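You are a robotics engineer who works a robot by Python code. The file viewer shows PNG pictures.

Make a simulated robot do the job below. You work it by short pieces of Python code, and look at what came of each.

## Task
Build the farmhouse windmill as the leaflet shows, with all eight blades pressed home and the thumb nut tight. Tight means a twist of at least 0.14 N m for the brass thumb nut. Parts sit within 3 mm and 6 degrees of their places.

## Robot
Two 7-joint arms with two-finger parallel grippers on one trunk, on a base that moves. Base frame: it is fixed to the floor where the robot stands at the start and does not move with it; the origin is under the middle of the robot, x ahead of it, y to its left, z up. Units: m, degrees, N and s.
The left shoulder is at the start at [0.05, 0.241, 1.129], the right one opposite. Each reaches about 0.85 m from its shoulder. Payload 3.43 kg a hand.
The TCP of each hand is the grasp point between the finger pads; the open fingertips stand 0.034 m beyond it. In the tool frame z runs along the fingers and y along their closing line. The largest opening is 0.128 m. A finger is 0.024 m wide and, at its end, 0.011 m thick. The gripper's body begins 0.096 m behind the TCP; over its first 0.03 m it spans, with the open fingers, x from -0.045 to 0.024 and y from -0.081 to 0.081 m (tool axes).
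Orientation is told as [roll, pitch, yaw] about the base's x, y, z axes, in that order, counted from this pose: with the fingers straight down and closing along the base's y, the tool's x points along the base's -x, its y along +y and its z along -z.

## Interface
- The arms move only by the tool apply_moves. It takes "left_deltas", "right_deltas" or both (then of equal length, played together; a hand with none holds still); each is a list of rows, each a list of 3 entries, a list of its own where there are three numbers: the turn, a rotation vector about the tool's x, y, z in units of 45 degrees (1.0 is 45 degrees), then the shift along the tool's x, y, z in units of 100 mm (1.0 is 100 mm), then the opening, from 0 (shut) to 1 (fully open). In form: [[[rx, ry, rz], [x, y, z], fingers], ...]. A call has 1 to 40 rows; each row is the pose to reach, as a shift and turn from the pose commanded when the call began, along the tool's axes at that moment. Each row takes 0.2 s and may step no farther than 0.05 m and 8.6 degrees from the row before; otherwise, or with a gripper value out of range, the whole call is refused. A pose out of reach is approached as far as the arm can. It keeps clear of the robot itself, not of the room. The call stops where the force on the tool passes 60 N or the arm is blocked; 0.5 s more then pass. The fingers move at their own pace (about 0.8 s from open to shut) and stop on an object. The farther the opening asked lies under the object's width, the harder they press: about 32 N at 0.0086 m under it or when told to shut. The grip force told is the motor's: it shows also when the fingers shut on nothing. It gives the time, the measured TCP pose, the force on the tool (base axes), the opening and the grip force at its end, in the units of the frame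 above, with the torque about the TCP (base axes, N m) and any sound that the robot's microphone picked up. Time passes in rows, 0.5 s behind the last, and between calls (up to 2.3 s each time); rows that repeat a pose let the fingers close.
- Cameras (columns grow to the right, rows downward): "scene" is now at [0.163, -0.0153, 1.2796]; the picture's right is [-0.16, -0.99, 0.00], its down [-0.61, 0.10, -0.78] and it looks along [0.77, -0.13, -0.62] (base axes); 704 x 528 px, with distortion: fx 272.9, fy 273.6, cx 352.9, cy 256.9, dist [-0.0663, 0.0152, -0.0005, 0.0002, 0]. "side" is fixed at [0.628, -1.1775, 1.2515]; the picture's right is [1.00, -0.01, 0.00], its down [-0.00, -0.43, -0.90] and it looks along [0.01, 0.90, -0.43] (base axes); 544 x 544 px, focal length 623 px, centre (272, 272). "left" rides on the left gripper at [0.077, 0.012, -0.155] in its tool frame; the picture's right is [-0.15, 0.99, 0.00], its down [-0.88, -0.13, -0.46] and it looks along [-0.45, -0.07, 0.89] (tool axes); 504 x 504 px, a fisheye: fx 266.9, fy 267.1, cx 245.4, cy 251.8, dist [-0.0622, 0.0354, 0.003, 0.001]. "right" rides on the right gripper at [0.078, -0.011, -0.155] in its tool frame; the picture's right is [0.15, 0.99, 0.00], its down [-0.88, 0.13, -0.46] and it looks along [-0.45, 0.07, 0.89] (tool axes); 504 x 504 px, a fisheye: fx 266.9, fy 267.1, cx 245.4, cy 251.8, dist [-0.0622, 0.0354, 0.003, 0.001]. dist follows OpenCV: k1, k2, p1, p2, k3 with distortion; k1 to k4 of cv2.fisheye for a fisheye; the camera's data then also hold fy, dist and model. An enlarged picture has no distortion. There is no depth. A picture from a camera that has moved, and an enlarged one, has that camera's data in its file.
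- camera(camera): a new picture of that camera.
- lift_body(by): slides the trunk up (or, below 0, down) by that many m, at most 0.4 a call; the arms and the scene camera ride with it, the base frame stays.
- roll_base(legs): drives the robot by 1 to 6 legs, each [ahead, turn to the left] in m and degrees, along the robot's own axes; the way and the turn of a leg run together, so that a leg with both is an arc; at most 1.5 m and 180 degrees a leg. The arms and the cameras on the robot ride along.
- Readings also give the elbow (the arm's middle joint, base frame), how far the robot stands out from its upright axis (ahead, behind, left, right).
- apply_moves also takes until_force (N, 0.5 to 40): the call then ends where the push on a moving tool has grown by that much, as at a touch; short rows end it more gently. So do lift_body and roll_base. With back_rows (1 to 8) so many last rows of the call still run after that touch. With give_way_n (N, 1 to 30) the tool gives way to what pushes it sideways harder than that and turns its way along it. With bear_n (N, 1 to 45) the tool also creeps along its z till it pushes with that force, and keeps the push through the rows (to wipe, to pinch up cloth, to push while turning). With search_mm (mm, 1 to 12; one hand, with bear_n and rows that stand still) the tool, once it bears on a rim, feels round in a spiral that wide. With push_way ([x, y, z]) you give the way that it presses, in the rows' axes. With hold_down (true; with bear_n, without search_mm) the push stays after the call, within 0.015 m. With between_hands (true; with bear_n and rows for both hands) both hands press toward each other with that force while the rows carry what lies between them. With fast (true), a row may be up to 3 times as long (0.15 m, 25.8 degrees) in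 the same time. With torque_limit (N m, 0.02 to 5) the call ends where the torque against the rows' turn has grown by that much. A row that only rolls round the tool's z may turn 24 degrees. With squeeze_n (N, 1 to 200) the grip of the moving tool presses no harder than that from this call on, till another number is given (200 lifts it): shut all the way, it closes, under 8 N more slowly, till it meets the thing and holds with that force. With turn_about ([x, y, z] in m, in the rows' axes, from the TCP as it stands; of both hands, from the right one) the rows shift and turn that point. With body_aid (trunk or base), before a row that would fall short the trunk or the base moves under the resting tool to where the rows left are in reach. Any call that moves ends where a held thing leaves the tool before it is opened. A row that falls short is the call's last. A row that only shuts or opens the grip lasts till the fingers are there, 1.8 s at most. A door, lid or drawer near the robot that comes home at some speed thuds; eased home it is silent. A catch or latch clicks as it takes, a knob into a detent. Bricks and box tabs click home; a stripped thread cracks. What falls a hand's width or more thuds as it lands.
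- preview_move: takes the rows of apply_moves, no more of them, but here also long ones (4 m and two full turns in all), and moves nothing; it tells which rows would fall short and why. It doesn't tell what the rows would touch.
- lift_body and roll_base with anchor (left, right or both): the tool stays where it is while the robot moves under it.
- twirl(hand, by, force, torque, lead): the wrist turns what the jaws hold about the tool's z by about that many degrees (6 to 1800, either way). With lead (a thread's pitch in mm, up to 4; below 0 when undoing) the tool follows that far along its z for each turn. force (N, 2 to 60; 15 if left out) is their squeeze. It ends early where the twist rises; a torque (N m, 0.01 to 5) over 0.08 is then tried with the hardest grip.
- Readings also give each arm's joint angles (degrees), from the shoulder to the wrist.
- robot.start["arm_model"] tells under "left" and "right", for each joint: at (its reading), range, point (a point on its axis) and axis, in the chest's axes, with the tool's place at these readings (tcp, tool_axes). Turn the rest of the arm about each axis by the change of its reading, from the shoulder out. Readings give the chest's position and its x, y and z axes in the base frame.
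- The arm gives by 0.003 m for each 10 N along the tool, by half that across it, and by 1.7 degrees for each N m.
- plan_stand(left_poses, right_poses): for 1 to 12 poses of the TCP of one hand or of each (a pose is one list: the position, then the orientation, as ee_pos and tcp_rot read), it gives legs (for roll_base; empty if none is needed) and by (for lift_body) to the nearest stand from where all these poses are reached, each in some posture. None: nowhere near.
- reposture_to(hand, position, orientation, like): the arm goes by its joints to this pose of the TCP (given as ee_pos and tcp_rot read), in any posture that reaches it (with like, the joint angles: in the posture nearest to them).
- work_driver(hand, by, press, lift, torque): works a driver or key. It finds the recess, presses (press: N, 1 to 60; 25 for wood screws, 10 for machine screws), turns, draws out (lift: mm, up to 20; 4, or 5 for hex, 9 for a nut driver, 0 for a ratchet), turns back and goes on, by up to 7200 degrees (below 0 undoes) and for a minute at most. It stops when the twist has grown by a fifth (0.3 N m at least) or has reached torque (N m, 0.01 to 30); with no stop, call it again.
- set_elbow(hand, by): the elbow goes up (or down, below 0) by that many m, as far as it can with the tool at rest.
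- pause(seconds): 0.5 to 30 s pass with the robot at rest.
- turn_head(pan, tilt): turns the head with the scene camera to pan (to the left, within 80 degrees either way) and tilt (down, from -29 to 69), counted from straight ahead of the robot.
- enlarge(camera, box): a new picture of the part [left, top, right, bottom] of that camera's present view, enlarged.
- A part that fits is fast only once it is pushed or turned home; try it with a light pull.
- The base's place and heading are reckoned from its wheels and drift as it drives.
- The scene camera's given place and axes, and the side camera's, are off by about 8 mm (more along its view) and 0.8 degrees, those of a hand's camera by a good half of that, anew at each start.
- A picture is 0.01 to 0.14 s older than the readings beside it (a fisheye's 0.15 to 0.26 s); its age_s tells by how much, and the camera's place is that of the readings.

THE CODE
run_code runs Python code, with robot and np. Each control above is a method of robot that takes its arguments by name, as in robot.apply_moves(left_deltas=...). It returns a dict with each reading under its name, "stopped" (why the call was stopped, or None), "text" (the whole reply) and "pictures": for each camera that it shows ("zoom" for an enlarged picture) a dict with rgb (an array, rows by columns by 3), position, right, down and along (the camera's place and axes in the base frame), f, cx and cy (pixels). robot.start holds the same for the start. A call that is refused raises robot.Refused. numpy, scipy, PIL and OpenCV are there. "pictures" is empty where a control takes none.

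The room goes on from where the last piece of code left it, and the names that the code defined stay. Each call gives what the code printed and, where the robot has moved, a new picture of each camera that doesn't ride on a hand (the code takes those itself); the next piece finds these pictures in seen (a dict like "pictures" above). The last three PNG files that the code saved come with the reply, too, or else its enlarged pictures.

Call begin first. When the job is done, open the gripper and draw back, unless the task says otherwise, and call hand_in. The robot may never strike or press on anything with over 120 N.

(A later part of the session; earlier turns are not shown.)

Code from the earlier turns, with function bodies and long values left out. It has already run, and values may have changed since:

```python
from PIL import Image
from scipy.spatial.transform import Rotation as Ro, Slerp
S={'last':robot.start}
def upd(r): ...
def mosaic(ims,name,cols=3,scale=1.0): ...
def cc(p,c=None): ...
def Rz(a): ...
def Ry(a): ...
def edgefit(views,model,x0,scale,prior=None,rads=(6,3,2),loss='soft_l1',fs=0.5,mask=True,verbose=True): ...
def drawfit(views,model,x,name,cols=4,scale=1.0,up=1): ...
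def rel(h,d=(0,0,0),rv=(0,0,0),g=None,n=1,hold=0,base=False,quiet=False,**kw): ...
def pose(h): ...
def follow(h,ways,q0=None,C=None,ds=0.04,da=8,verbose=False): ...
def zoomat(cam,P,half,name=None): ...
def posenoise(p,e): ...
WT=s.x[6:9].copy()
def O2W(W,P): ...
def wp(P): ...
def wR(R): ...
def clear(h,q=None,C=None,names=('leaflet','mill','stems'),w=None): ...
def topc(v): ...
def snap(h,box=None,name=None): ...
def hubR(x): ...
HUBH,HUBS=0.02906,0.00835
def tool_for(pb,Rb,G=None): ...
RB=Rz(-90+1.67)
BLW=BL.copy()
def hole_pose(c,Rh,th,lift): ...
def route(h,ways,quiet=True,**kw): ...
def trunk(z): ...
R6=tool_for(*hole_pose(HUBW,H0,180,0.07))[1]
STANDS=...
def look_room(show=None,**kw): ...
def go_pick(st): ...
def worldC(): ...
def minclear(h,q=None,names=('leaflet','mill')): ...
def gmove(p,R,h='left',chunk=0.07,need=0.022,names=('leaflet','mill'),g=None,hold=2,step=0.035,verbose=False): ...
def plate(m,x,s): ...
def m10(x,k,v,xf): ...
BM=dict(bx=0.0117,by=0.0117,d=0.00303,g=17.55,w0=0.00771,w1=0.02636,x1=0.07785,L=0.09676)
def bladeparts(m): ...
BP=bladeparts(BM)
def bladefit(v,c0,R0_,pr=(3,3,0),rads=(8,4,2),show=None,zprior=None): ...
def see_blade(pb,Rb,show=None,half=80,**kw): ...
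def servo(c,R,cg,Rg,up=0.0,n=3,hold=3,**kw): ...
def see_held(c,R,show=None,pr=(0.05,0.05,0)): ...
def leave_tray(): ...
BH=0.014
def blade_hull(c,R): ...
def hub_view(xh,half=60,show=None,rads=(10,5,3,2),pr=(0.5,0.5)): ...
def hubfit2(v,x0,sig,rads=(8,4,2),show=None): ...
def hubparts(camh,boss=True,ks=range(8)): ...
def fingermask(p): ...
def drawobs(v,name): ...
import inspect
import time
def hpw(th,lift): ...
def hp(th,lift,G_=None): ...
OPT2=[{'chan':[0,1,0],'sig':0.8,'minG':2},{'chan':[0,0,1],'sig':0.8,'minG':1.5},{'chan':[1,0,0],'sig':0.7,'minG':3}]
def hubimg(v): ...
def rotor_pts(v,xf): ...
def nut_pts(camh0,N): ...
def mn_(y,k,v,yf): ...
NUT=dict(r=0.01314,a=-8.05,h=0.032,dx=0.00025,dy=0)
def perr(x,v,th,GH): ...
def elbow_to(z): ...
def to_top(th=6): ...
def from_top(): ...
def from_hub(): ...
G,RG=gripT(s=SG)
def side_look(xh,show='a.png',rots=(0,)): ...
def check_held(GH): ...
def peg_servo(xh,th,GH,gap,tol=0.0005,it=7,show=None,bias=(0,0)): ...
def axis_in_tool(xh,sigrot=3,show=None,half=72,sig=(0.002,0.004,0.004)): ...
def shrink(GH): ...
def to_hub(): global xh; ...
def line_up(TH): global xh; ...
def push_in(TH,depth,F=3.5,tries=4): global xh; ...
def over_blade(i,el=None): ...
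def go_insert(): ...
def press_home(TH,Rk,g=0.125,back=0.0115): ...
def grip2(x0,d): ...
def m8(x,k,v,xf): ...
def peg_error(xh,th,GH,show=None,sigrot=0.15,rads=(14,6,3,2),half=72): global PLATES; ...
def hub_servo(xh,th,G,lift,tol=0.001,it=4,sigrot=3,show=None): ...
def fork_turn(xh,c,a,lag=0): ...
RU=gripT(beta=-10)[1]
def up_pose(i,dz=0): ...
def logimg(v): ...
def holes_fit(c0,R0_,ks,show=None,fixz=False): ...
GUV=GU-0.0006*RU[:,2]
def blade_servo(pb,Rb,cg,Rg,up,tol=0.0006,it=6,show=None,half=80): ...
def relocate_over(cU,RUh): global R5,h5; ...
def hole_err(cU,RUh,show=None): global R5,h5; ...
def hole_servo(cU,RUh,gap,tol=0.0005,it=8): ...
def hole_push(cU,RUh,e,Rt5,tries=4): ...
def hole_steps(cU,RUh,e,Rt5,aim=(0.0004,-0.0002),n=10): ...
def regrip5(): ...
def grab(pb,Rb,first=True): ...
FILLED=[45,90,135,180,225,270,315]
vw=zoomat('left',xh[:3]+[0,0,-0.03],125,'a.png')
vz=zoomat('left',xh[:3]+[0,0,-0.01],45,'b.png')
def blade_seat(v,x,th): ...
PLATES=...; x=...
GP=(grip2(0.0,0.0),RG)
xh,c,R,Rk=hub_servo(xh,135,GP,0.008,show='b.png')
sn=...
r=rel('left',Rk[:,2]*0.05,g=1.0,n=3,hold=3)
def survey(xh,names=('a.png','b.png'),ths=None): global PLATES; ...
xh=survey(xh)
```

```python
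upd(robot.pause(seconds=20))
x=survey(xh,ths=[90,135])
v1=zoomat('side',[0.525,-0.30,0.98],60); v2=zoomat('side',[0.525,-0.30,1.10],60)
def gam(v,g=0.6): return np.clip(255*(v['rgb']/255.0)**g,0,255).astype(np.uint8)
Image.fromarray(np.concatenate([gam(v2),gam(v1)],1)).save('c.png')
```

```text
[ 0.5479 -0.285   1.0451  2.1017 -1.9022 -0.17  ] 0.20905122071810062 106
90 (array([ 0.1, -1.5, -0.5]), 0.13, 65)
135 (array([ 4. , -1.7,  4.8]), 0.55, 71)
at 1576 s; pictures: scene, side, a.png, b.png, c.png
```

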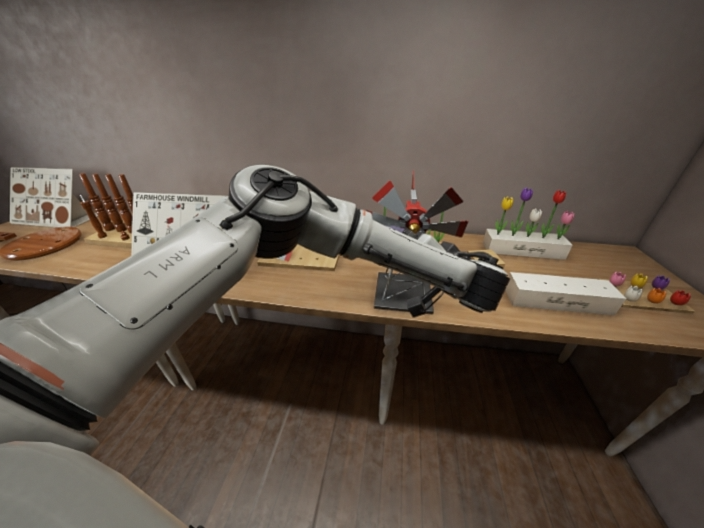

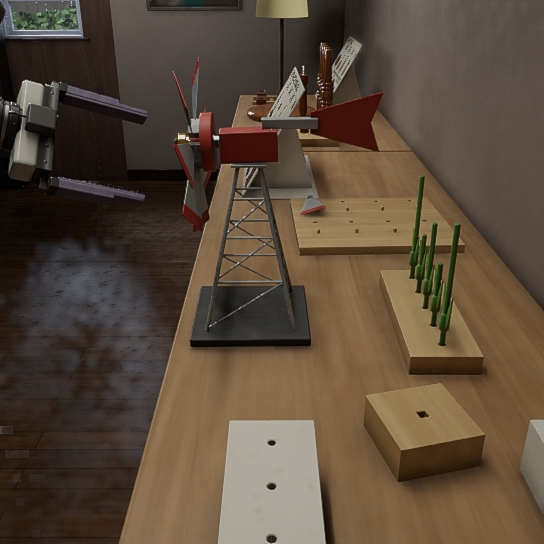

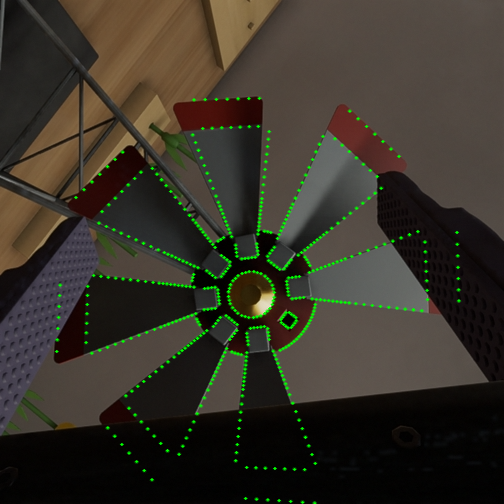

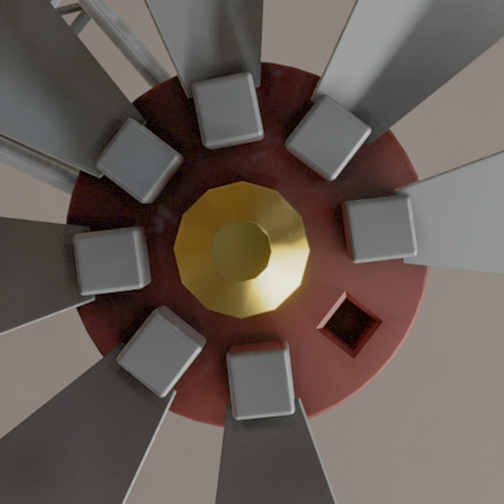

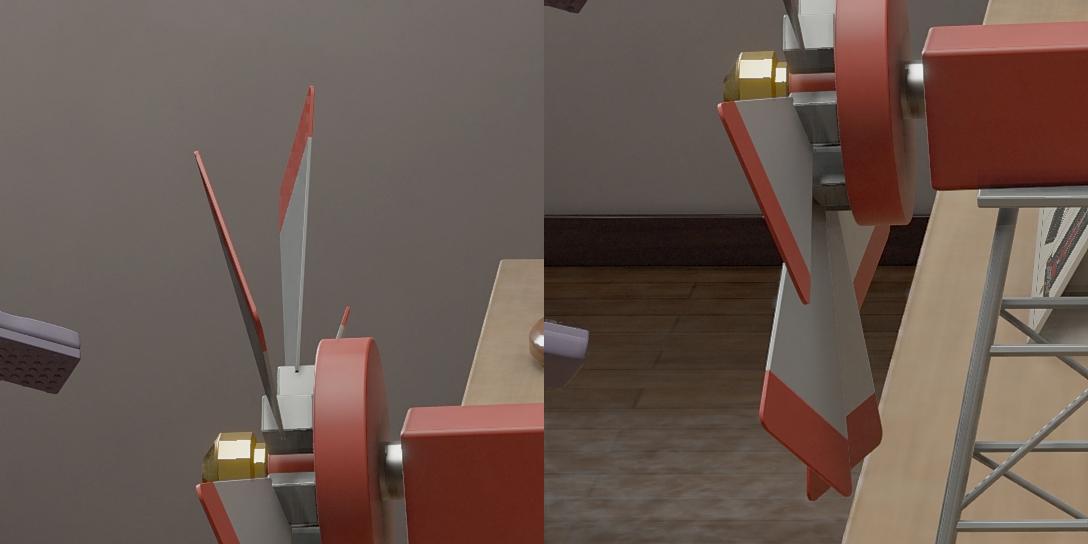

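```python
def view_pose(az,el,dist=0.34,roll=0):
    H_=xh[:3]; d=Rz(xh[3]+az)@Ry(el)@np.array([1.,0,0])      # looking direction
    x_=np.array([0,0,-1.]); x_-=d*(x_@d); x_/=np.linalg.norm(x_); R=np.stack([x_,np.cross(d,x_),d],1)@Rz(roll)
    return H_-d*dist-R@np.array([0.077,0.012,-0.155]),R
VIEWS=[(0,25),(-35,20),(35,25),(0,50)]
q=None
for az,el in VIEWS:
    for roll in (0,):
        p,R=view_pose(az,el,roll=roll); o=follow('left',[(p,R)])[-1]; print(az,el,np.round(p,3),o,clear('left',o[2],worldC(),('mill',),w=0))
```

```text
0 25 [ 0.413 -0.302  1.193] (np.float64(19.8), np.float64(0.0), array([110,  24, -97,  93,  43, -88,  89]), array([ 0.16, -0.01,  1.29])) {'mill': ('fing', 0.067)}
-35 20 [ 0.417 -0.215  1.181] (np.float64(22.8), np.float64(0.0), array([ 112,   62, -103,  110,   48,  -39,   59]), array([0.09, 0.17, 1.24])) {'mill': ('fing', 0.053)}
35 25 [ 0.447 -0.376  1.193] (np.float64(0.0), np.float64(17.7), array([101, -23, -90,  15,  31, -93,  84]), array([ 0.08, -0.25,  1.24])) {'mill': ('fing', 0.042)}
0 50 [ 0.488 -0.299  1.236] (np.float64(21.3), np.float64(0.0), array([113,   6, -88,  36,  69, -84,  47]), array([ 0.14, -0.11,  1.31])) {'mill': ('fing', 0.024)}
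at 1576 s; pictures: none, as the robot has not moved
```

```python
def tour(views):
    out=[]
    for az,el,ds in views:
        p,R=view_pose(az,el,ds); gmove(p,R,names=('mill',),chunk=0.1,g=0,hold=2,need=0.0)
        v=zoomat('left',xh[:3],int(266.9*0.14/ds)+8); out.append(v)
    return out
r=rel('left',Rk[:,2]*0.03,g=0,n=3,quiet=True)
VS=tour([(0,25,0.37),(-42,15,0.37),(0,48,0.39),(20,20,0.38)])
mosaic([gam(v) for v in VS],'a.png',2)
```

```text
at [ 0.3866 -0.2997  1.2057] q [111, 24, -94, 97, 44, -92, 89] clear (0.094, 'mill', 'fing')
at [ 0.3954 -0.1736  1.1755] q [107, 74, -99, 114, 54, -26, 44] clear (0.081, 'mill', 'fing')
at [ 0.4467 -0.3     1.2709] q [121, 11, -96, 49, 78, -86, 55] clear (0.073, 'mill', 'fing')
at [ 0.3831 -0.3687  1.1956] q [116, -5, -113, 65, 57, -98, 103] clear (0.099, 'mill', 'fing')
at 1588 s; pictures: scene, side, a.png
```

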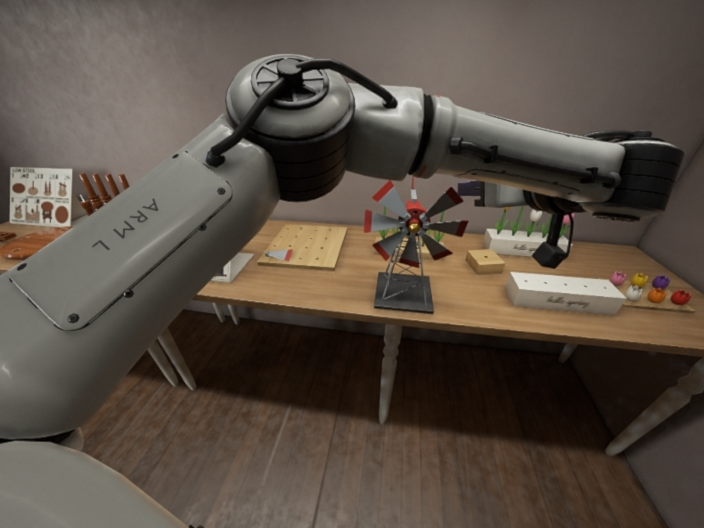

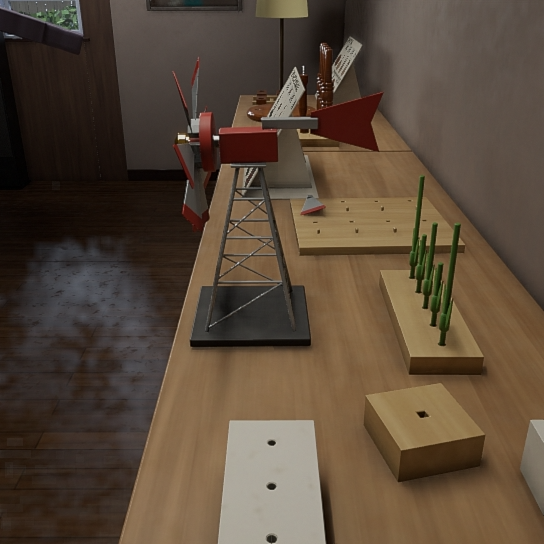

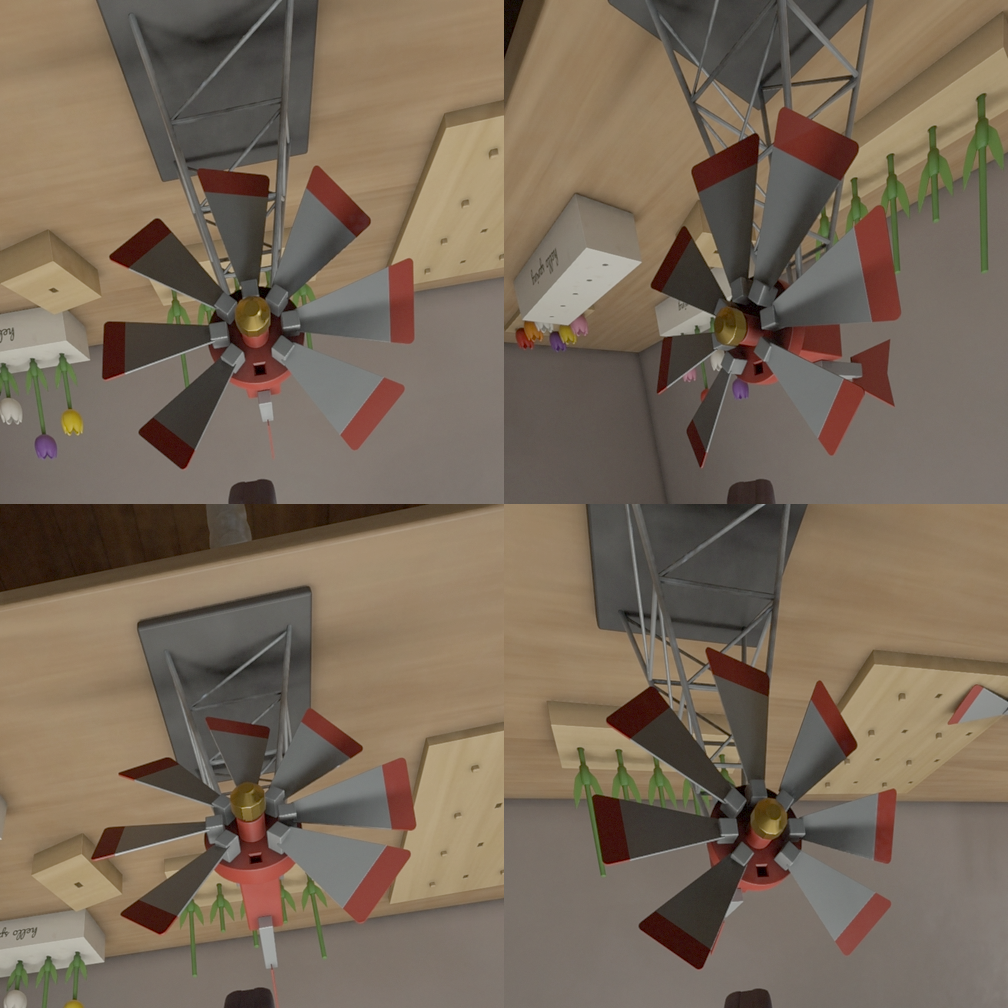

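```python
def bundle(VS,xh,ths,show='a.png'):
    Q=[];U=[];K=[]
    for s in(-1,1):
        d=plate(BM,0.05,s)-plate(BM,0.0,s); d/=np.linalg.norm(d)
        for t in np.linspace(0.012,0.073,10): Q.append(plate(BM,t,s));U.append(d);K.append(1)
        for t in np.linspace(0.080,0.090,3): Q.append(plate(BM,t,s));U.append(d);K.append(0)
    for xx in(BM['x1'],BM['L']):
        a,b=plate(BM,xx,-1),plate(BM,xx,1)
        for t in np.linspace(0.15,0.85,8): Q.append(a+(b-a)*t);U.append((b-a)/np.linalg.norm(b-a));K.append(0)
    Q=np.array(Q);U=np.array(U); piv=np.array([0,0,-0.02]); nv=len(VS); nb=len(ths)
    pre={}
    def mm(x,k,v,xf):
        cam=posenoise(cc(v),x[6+6*k:12+6*k]); R=hubR(x); P=[];T=[]
        key=(k,xf.tobytes())
        if key not in pre:
            Pr,Tr,kd,camh=rotor_pts(v,xf[:6]); ok=Pr[:,2]<0; Pn,Tn=nut_pts(Rz(xf[5])@camh,NUT)
            pre[key]=(Pr[ok],Tr[ok],[OPT2[i] for i in kd[ok]])
        Pr,Tr,op=pre[key]; P.append(Pr);T.append(Tr); op=list(op)
        for j,th in enumerate(ths):
            y=x[6+6*nv+4*j:10+6*nv+4*j]; Rb_=Rz(th); Rr=Rb_@Ro.from_rotvec(np.radians(y[:3])).as_matrix()
            P.append((Q-piv)@Rr.T+Rb_@(piv+[HUBH,0,BH+y[3]/1000])); T.append(U@Rr.T); op+=[OPT2[i] for i in K]
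        return cam,np.concatenate(P)@R.T+x[:3],np.concatenate(T)@R.T,op
    x0=np.r_[xh,np.zeros(6*nv+4*nb)]; sc=np.r_[[1e-3]*3,[1]*3,np.ones(6*nv+4*nb)]
    wv=np.tile([0.3,0.3,0.3,1,1,1],nv); wb=np.tile([0.15,0.1,0.1,0.2],nb)
    x=edgefit([hubimg(v) for v in VS],mm,x0,sc,rads=(12,7,4,2.5),prior=lambda x:np.r_[x[6:6+6*nv]*wv,x[6+6*nv:]*wb],verbose=False)
    drawfit(VS,mm,x,show,2); print('hub',np.round(x[:6],4),'res %.2f'%np.median(np.abs(S['fit'].fun)))
    Y=x[6+6*nv:].reshape(-1,4); print('th: roll, tilt(+ = tip toward tower), twist, proud mm')
    for th,y in zip(ths,Y): print(th,np.round(y,1),' angle %.1f'%np.linalg.norm(y[:3]))
    return x[:6],Y
t0=time.time(); xb,Y=bundle(VS,xh,FILLED); print(time.time()-t0)
```

```text
hub [ 0.547  -0.2854  1.0467  0.5075 -2.6369 -0.2059] res 0.39
th: roll, tilt(+ = tip toward tower), twist, proud mm
45 [ 2.   0.3 -0.3  2.2]  angle 2.0
90 [ 2.  -0.1 -0.2  3.2]  angle 2.0
135 [0.7 0.1 3.8 3.9]  angle 3.9
180 [-1.1  0.2  0.2  3.2]  angle 1.2
225 [-1.5  0.4 -0.1  1.5]  angle 1.6
270 [ 1.  -0.3 -0.5 -1.3]  angle 1.1
315 [ 1.2 -0.3 -0.9 -1.9]  angle 1.5
16.210745096206665
at 1588 s; pictures: a.png
```

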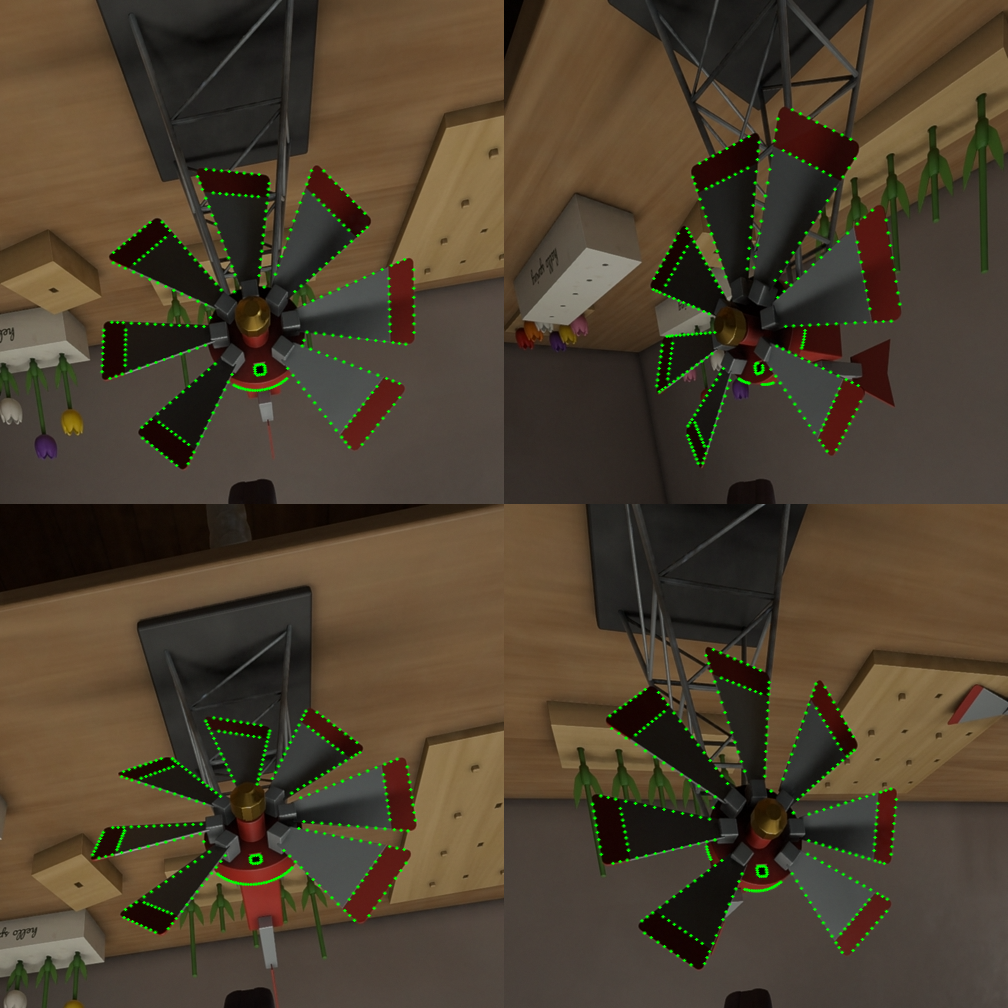

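```python
tipz=Y[:,3]-np.radians(Y[:,1])*95; A=np.c_[np.ones(7),np.cos(np.radians(FILLED)),np.sin(np.radians(FILLED))]
print('tip residuals mm',np.round(tipz-A@np.linalg.lstsq(A,tipz,rcond=None)[0],2))
ROT=-0.2; HYAW=0.5; HPIT=-1.5
route('left',[(wp([0.34,-0.28,1.14]),wR(R6))])
from_hub()
go_pick(STANDS[5])
for o in follow('left',[(up_pose(5,0.20)),up_pose(5,0.03),up_pose(5,0.06),up_pose(0,0.06),up_pose(0)]): print(o,clear('left',o[2],worldC(),w=0.03))
gmove(*up_pose(5,0.20),g=0.2); gmove(*up_pose(5,0.03))
Rb=wR(RB); h5=wp(np.r_[BLW[5][:2]-0.001,0.778])
hA,RA,cA,RtA=holes_fit(h5,Rb,(-1,1),show='a.png'); hA=hA-[0,0,0.003]
```

```text
tip residuals mm [ 0.02  0.03 -0.06  0.04 -0.03  0.06 -0.06]
left t 1589.0 pos [0.3482, -0.2694, 1.1431] rot [-0.1, -59.7, 1.7] F [-0.5, 0.3, -0.3] M [0.02, -0.02, 0.02] w 0.0 gf 22.3 q [122, 29, -112, 111, 54, -86, 104] stop None
left t 1593.6 pos [0.2128, -0.0266, 1.1099] rot [0.2, 30.0, 88.4] F [0.1, 0.5, 0.3] M [0.03, -0.01, 0.0] w 0.0 gf 21.9 q [122, 87, -99, 106, 122, -92, 132] stop None
trunk 1.2227 None []
drove to [  0.164  -0.132 -20.737]
locate score 0.044 res 0.50 n 98/112 shift [-0.0073  0.004  -0.3558] robot [  0.172  -0.139 -20.481] OK
(np.float64(22.7), np.float64(0.0), array([ 109,   53, -114,   73,   96,  -91,  130]), array([0.55, 0.25, 1.28])) {'leaflet': ('fing', 0.2), 'mill': ('cam', 0.264), 'stems': ('cam', 0.254)}
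(np.float64(28.0), np.float64(0.0), array([  89,   49, -116,   67,   92,  -72,  131]), array([0.57, 0.23, 1.21])) {'leaflet': ('fore', 0.152), 'mill': ('cam', 0.253), 'stems': ('cam', 0.168)}
(np.float64(32.2), np.float64(0.0), array([  92,   50, -115,   69,   92,  -75,  131]), array([0.57, 0.23, 1.22])) {'leaflet': ('fore', 0.164), 'mill': ('cam', 0.249), 'stems': ('cam', 0.17)}
(np.float64(31.1), np.float64(0.0), array([  95,   78, -116,   91,   82,  -75,  127]), array([0.47, 0.34, 1.22])) {'leaflet': ('body', 0.047), 'mill': ('upper', 0.268), 'stems': ('cam', 0.321)}
(np.float64(29.4), np.float64(0.0), array([  87,   74, -118,   85,   82,  -65,  128]), array([0.48, 0.33, 1.21])) {'leaflet': ('body', 0.04), 'mill': ('upper', 0.268), 'stems': ('cam', 0.317)}
at [0.8012 0.1251 1.0224] q [107, 53, -113, 74, 94, -91, 131] clear (0.2, 'leaflet', 'fing')
at [0.802  0.1272 0.8497] q [89, 48, -117, 66, 93, -70, 131] clear (0.151, 'leaflet', 'fore')
holes (-1, 1) [ 0.8032  0.1212  0.7781 -0.1686] blob [-0.28 -0.09  0.29  0.1 ] res 0.08 n 40
at 1609 s; pictures: scene, side, z1.png, a.png
```

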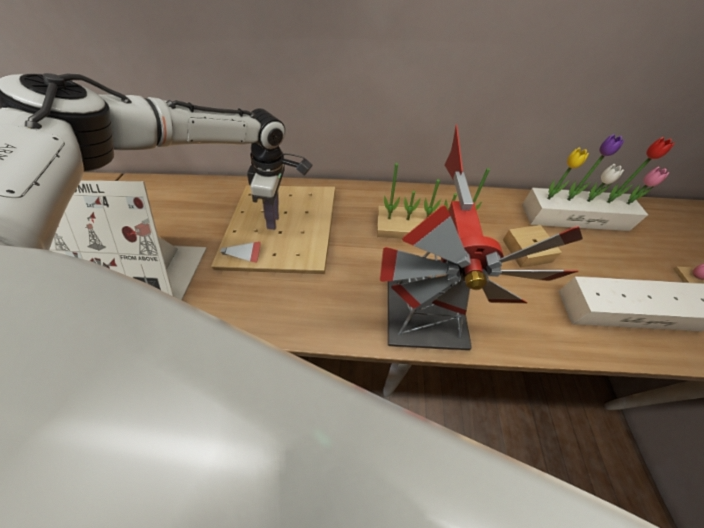

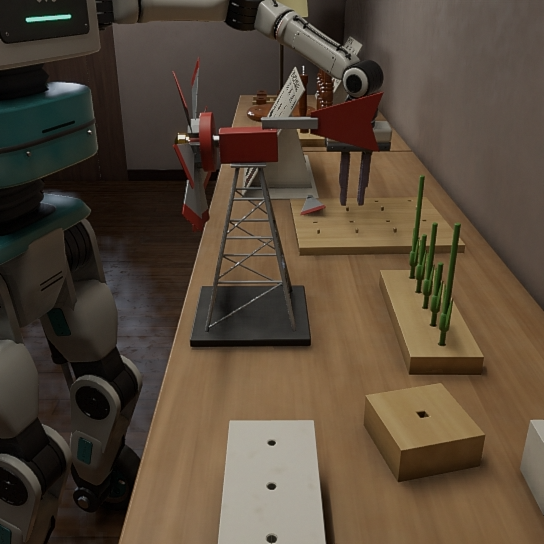

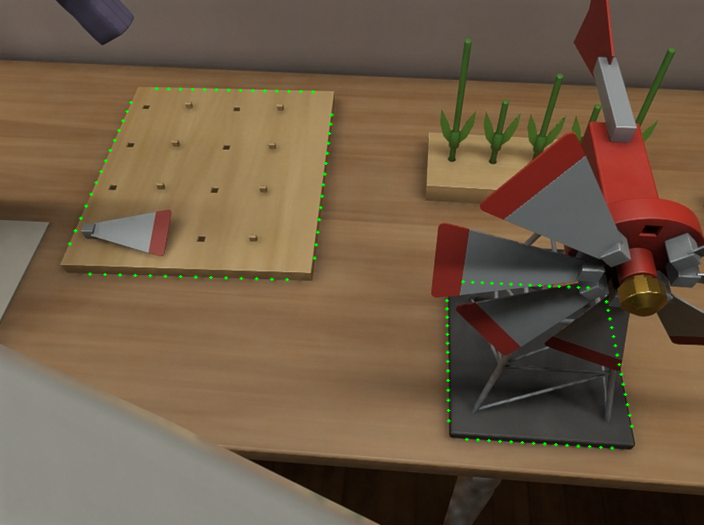

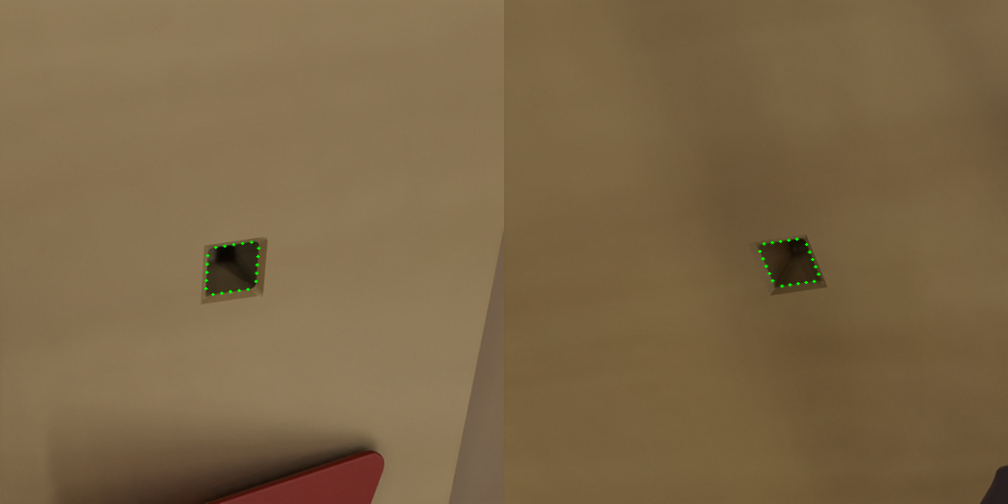

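```python
gmove(*up_pose(5,0.06),hold=0); gmove(*up_pose(0,0.06),hold=0); gmove(*up_pose(0,0.035))
pb=wp(np.r_[BLW[0][:2]-0.001,0.7945])
c,R,pb=blade_servo(pb,Rb,GUV,RU,0.013,tol=0.0012,it=4,half=88)
c,R,pb=blade_servo(pb,Rb,GUV,RU,0.0,tol=0.0009,it=10,show='a.png',half=88)
assert np.linalg.norm(c-GUV)<0.0012
r=rel('left',g=0,hold=4)
v=zoomat('left',pb+Rb[:,0]*0.042,88); cU,RUh,d,res,n=bladefit(v,c,R,show='b.png'); print(np.round(RU.T@(cU-GUV)*1000,2),np.round(d,2),res,n)
```

```text
at [0.8026 0.128  0.8841] q [93, 50, -116, 69, 92, -74, 131] clear (0.162, 'leaflet', 'fore')
at [0.7143 0.2594 0.8832] q [96, 78, -117, 90, 82, -74, 126] clear (0.042, 'leaflet', 'body')
at [0.7167 0.2612 0.8598] q [92, 75, -118, 87, 83, -70, 126] clear (0.041, 'leaflet', 'body')
 err [  3.3   -1.8  -22.36] ang 1.63 res 0.13 n 90
 err [ 0.03 -1.27 -0.98] ang 0.69 res 0.16 n 90
 err [-0.24 -1.02 -1.59] ang 0.19 res 0.21 n 90
 err [ 0.72 -0.86 -0.43] ang 0.34 res 0.20 n 90
F [0.7, 0.3, -0.5] (0.046, 'leaflet', 'body')
 err [  0.72  -0.83 -13.45] ang 0.44 res 0.22 n 90
 err [ 0.6   0.06 -1.03] ang 0.44 res 0.23 n 90
 err [ 0.6   0.06 -1.03] ang 0.43 res 0.25 n 90
 err [-0.4  -0.02 -0.14] ang 0.21 res 0.24 n 90
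F [0.4, -0.4, 0.4] (0.047, 'leaflet', 'body')
left t 1622.6 pos [0.7147, 0.2561, 0.8251] rot [-1.5, -10.6, 92.6] F [0.3, 0.1, -0.1] M [-0.01, -0.02, 0.02] w 0.0119 gf 31.9 q [88, 74, -120, 87, 80, -63, 130] stop None
[-0.17 -0.03 -0.81] [0.25 0.11 0.22] 0.17347028610243298 76
at 1623 s; pictures: scene, side, a.png, b.png
```

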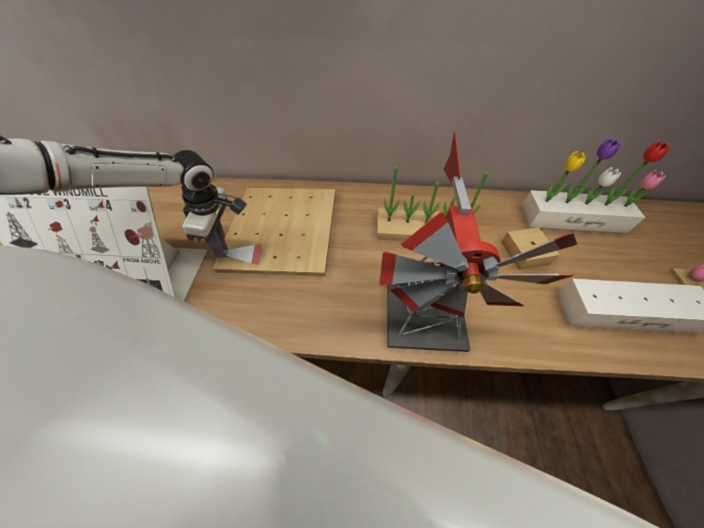

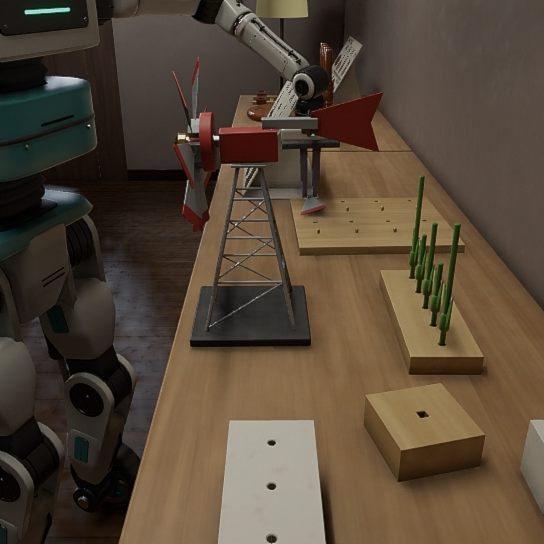

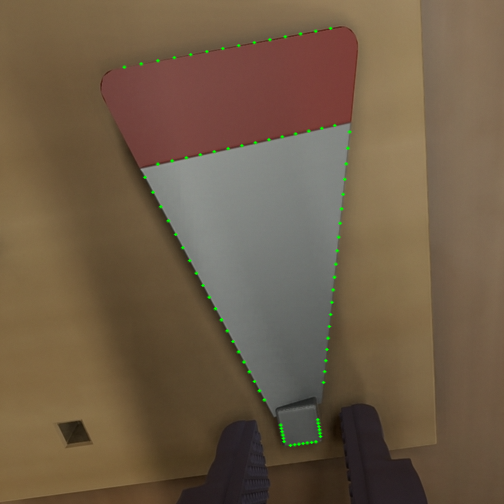

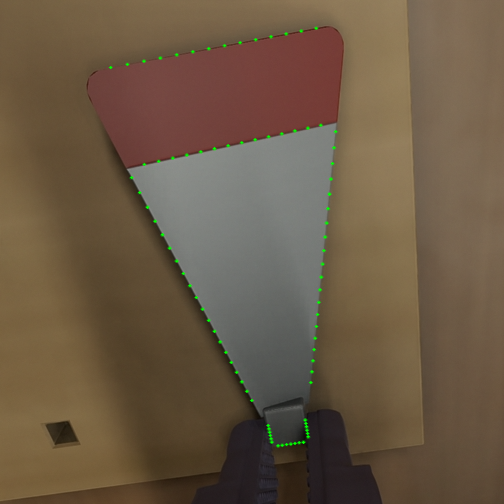

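```python
relocate_over(cU,RUh)
e,Rt5=hole_servo(cU,RUh,0.008,tol=0.001,it=4)
e,Rt5=hole_servo(cU,RUh,0.002)
e,Rt5=hole_steps(cU,RUh,e,Rt5,aim=(0.0002,0.0),n=12)
v=zoomat('side',O2W(WT,h5)[0]+[0,0,0.01],45,'c.png')
```

```text
at [0.8034 0.1258 0.865 ] q [87, 50, -113, 69, 88, -72, 133] clear (0.156, 'leaflet', 'fore')
at [0.8027 0.1259 0.8509] q [87, 49, -115, 68, 89, -70, 133] clear (0.153, 'leaflet', 'fore')
holes (-1, 1) [ 0.8042  0.1226  0.778  -0.0189] blob [-0.33  0.01  0.13  0.11] res 0.08 n 40
  tip - hole [ 0.54  0.17 16.42] ang [ 1.56  0.97 -0.27]
holes (-1, 1) [ 0.8019  0.1223  0.7785 -0.0597] blob [-0.31 -0.08  0.18  0.06] res 0.09 n 40
  tip - hole [ 1.03 -0.42  8.47] ang [ 1.41  1.01 -0.21]
holes (-1, 1) [0.8035 0.1216 0.7775 0.0762] blob [-0.32 -0.08  0.14  0.06] res 0.08 n 40
  tip - hole [-0.03 -0.62  8.51] ang [ 1.65  0.97 -0.32]
holes (-1, 1) [0.8036 0.1217 0.7775 0.018 ] blob [-0.31 -0.08  0.15  0.05] res 0.09 n 40
  tip - hole [-0.02 -0.64  8.57] ang [ 1.65  0.97 -0.34]
holes (-1, 1) [ 0.8025  0.1214  0.7775 -0.0241] blob [-0.29 -0.14  0.21  0.04] res 0.09 n 40
  tip - hole [-0.17  0.27  2.72] ang [ 1.47  1.03 -0.26]
holes (-1, 1) [ 0.8033  0.1231  0.7775 -0.0437] blob [-0.29 -0.16  0.24  0.03] res 0.10 n 40
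  tip - hole [-0.14 -0.68  1.8 ] ang [ 1.53  0.96 -0.25]
   F (out,tang,up) [-1.1  0.4  0.1] None
holes (-1, 1) [ 0.8024  0.1226  0.7781 -0.0328] blob [-0.3  -0.16  0.23  0.03] res 0.10 n 40
  tip - hole [-0.08 -0.15  0.53] ang [ 1.64  0.98 -0.25]
   F (out,tang,up) [0.6 0.8 1.7] None
holes (-1, 1) [0.8025 0.1217 0.778  0.0156] blob [-0.28 -0.15  0.22  0.03] res 0.06 n 40
  tip - hole [ 0.49  0.22 -1.8 ] ang [ 1.53  0.59 -0.18]
   F (out,tang,up) [-0.7  0.5 -0.2] None
holes (-1, 1) [ 0.8032  0.1228  0.7773 -0.0557] blob [-0.28 -0.18  0.25  0.02] res 0.06 n 40
  tip - hole [-0.09  0.05 -3.01] ang [ 1.71  0.42 -0.16]
   F (out,tang,up) [ 0.9  2.2 -0.2] None
holes (-1, 1) [0.8036 0.1237 0.7773 0.0641] blob [-0.28 -0.18  0.24  0.02] res 0.08 n 40
  tip - hole [-0.07  0.01 -6.84] ang [ 1.61  0.51 -0.22]
   F (out,tang,up) [-0.5  1.2 -0.5] None
holes (-1, 1) [0.8043 0.1223 0.7766 0.0302] blob [-0.28 -0.17  0.23  0.02] res 0.10 n 40
  tip - hole [-0.02  0.06 -8.52] ang [ 1.58  0.62 -0.25]
   F (out,tang,up) [-1.3  0.2 -0.1] None
holes (-1, 1) [ 0.8037  0.1222  0.7764 -0.1443] blob [-0.27 -0.19  0.24  0.02] res 0.08 n 40
  tip - hole [-0.04  0.11 -9.75] ang [ 1.56  0.56 -0.22]
   F (out,tang,up) [-0.8 -0.2  2.5] None
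at 1646 s; pictures: scene, side, a.png, c.png
```

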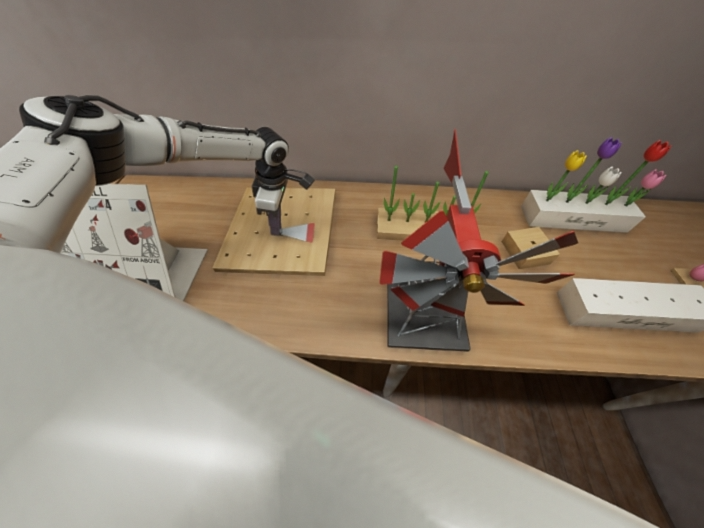

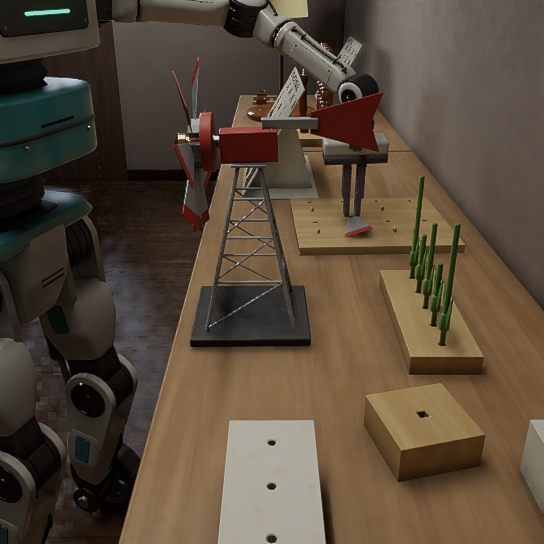

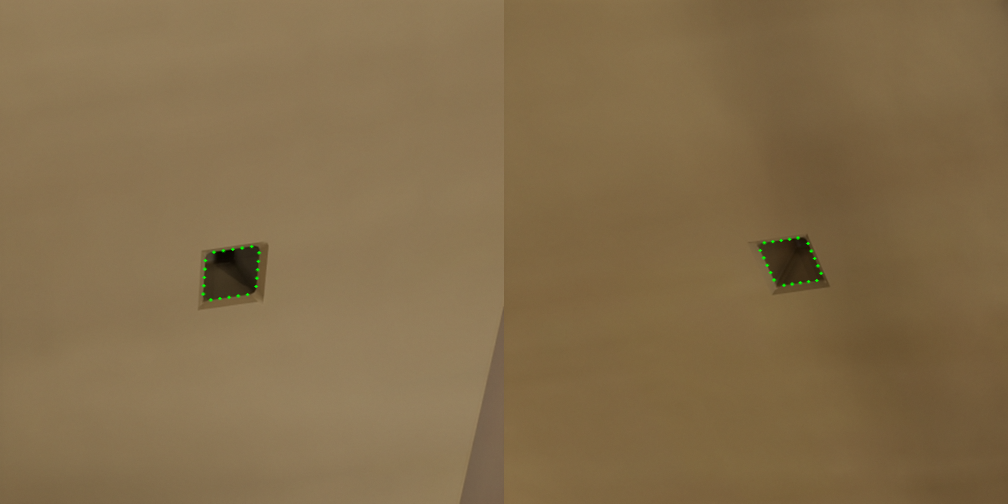

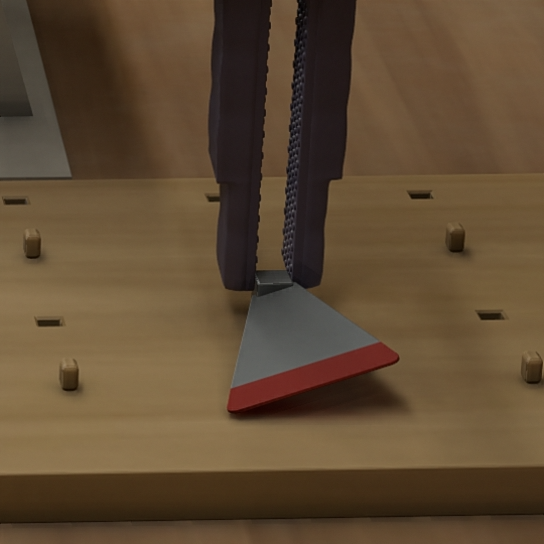

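```python
G=grip2(-0.0024,0.0038); GV=G-0.0006*RG[:,2]
pb,Rb=regrip5()
GH=shrink(grab(pb,Rb))
```

```text
at [0.8048 0.131  0.8959] q [75, 65, -95, 60, 125, -65, 94] clear (0.074, 'leaflet', 'fore')
at [0.8015 0.1333 0.8609] q [70, 63, -94, 57, 127, -62, 91] clear (0.052, 'leaflet', 'fore')
 err [  1.91   1.59 -24.84] ang 0.35 res 0.07 n 90
 err [-0.78 -2.6   0.66] ang 1.52 res 0.40 n 85
 err [-0.58  0.98 -0.79] ang 1.17 res 0.09 n 89
 err [ 0.06 -0.44 -1.02] ang 0.28 res 0.09 n 88
F [-0.6, 0.6, 0.0] (0.042, 'leaflet', 'fore')
 err [ -0.03  -0.51 -10.79] ang 0.20 res 0.12 n 87
 err [-0.34  1.1  -0.47] ang 0.41 res 0.08 n 90
 err [-0.04  0.96 -0.71] ang 0.59 res 0.10 n 90
 err [ 1.24  0.02 -0.85] ang 0.42 res 0.06 n 90
 err [-0.47  0.16  0.42] ang 0.29 res 0.11 n 90
 err [-0.36  0.05  0.6 ] ang 0.26 res 0.10 n 89
 err [0.32 0.36 0.48] ang 0.30 res 0.07 n 90
 err [0.36 0.24 0.51] ang 0.23 res 0.09 n 90
 err [ 0.3  -0.25 -0.15] ang 0.60 res 0.13 n 89
F [-0.3, 0.0, 0.2] (0.04, 'leaflet', 'fore')
left t 1666.8 pos [0.8034, 0.1308, 0.8254] rot [-0.3, 29.6, 92.3] F [-0.4, -0.3, 0.1] M [-0.01, -0.01, 0.0] w 0.0118 gf 32.7 q [69, 59, -97, 52, 131, -60, 87] stop None
held [-8.130e+00 -1.000e-02  3.212e+01] vs plan [0.01 0.01 0.37] [ 0.79 -0.57  0.07] res 0.21 n 68
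held [-8.220e+00 -3.000e-02  3.231e+01] vs plan [0.03 0.03 0.16] [ 0.74 -0.66  0.03] res 0.19 n 68
left t 1670.1 pos [0.8036, 0.1294, 0.8583] rot [-0.2, 29.5, 92.2] F [-0.5, 0.2, 0.3] M [-0.02, 0.01, -0.01] w 0.0118 gf 31.9 q [72, 63, -97, 57, 128, -62, 91] stop None
held [-8.44 -0.11 33.26] vs plan [ 0.32  0.11 -0.78] [ 0.85 -0.87 -0.02] res 0.23 n 69
GH offset [ 0.11  0.05 -0.04]
at 1670 s; pictures: scene, side, b.png, a.png
```

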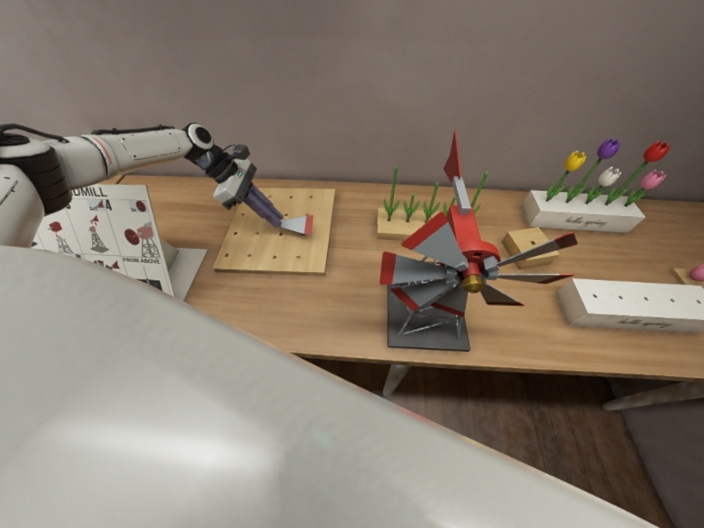

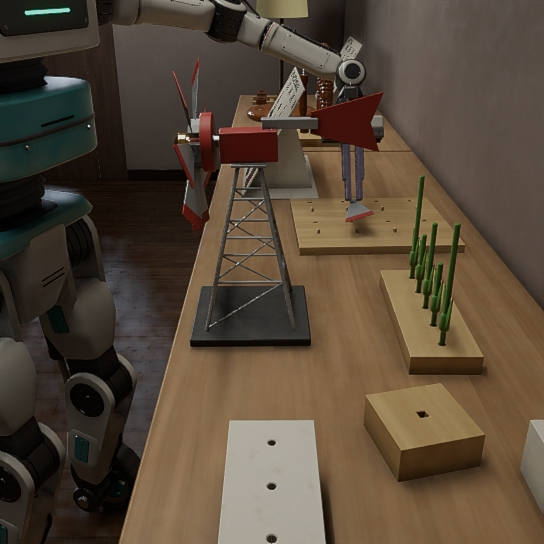

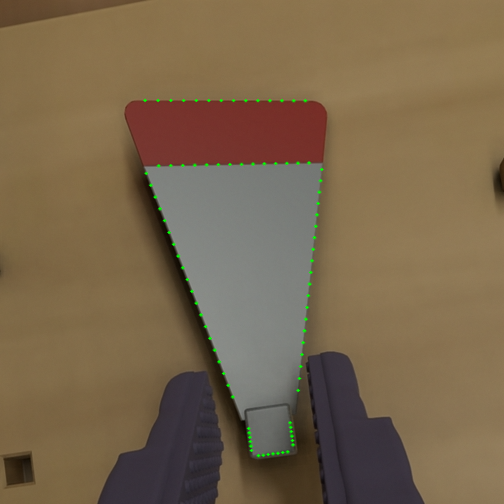

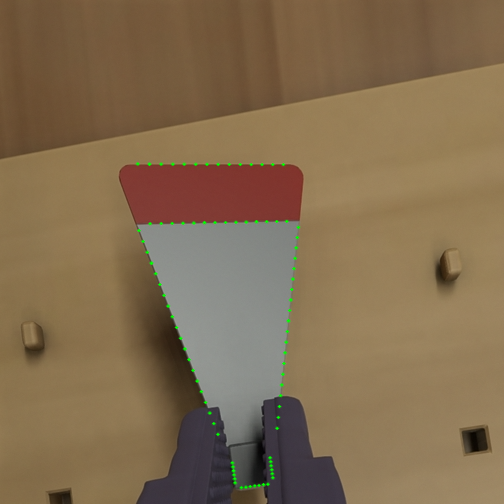

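```python
TWIST={135:4.5}
src=inspect.getsource(rotor_pts).replace("cb,Rb_=hole_pose(np.zeros(3),np.eye(3),th,0); cl=","cb,Rb_=hole_pose(np.zeros(3),np.eye(3),th,0); Rb_=Rb_@Rz(TWIST.get(th,0)); cl=")
assert 'TWIST' in src; ROTOR_SRC=src; exec(src); S['rk']=None
to_hub(); to_top(0)
check_held(GH)
xh,vs=side_look(xh,rots=(0,4))
PLATES=False
try: x,res,n=hubfit2(vs,xh,[0.01,0.01,0.01,1,1,0.3],rads=(6,3,2)); print(np.round(x,4),res,n,x[3]-WT[2]); drawfit([vs],m8,x,'c.png',1)
finally: PLATES=True
```

```text
at [0.8046 0.1022 1.0576] q [98, 67, -95, 69, 119, -80, 111] clear (0.174, 'leaflet', 'body')
at [0.8047 0.101  1.1536] q [106, 63, -90, 64, 117, -93, 116] clear (0.239, 'leaflet', 'fore')
at [0.6423 0.0912 1.1569] q [109, 87, -85, 106, 121, -93, 132] clear (0.23, 'mill', 'fing')
drove to [ -0.286  -0.244 -20.081]
trunk 1.1794 None []
locate score 0.044 res 0.67 n 112/112 shift [ 0.0054 -0.0071  0.2647] robot [ -0.292  -0.232 -20.446] OK
locate score 0.047 res 0.62 n 111/112 shift [-0.0002  0.0002  0.0079] robot [ -0.265  -0.238 -20.653] OK
left t 1692.5 pos [0.4241, -0.2931, 1.0287] rot [0.1, -61.2, 2.6] F [-0.4, -0.2, 0.1] M [-0.01, 0.01, 0.03] w 0.0118 gf 32.1 q [98, 27, -108, 94, 34, -80, 102] stop None
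left t 1696.6 pos [0.4211, -0.2793, 1.0343] rot [75.4, -26.7, -54.7] F [0.4, 0.0, 0.2] M [-0.01, 0.0, 0.02] w 0.0118 gf 32.2 q [102, 5, -125, 75, 43, -99, 60] stop None
left t 1700.7 pos [0.4209, -0.2771, 1.0517] rot [107.9, 24.7, -52.9] F [-0.4, -0.1, -0.2] M [0.0, 0.02, 0.0] w 0.0118 gf 31.8 q [82, 4, -118, 63, 0, -113, 0] stop None
left t 1704.7 pos [0.4222, -0.2894, 1.0584] rot [-179.6, 58.3, 2.8] F [0.7, 0.1, 0.0] M [-0.02, -0.01, 0.02] w 0.0118 gf 31.8 q [68, 22, -103, 76, -48, -96, -65] stop None
held [-5.74  0.38 27.44] vs plan [-0.26 -0.38  5.62] [-0.21  2.38  0.4 ] res 0.17 n 69
hub [ 0.5459 -0.289   1.0453  2.6729 -1.6774 -0.7448] res 0.71 n 307 good 123
hub [ 0.5459 -0.289   1.0453  2.6729 -1.6774 -0.7448] res 0.71 n 307 good 123
[ 0.5456 -0.2888  1.0454  2.1994 -1.5354 -0.5665] 0.4405694749437904 94 0.24599434965734068
at 1706 s; pictures: scene, side, b.png, a.png, c.png
```

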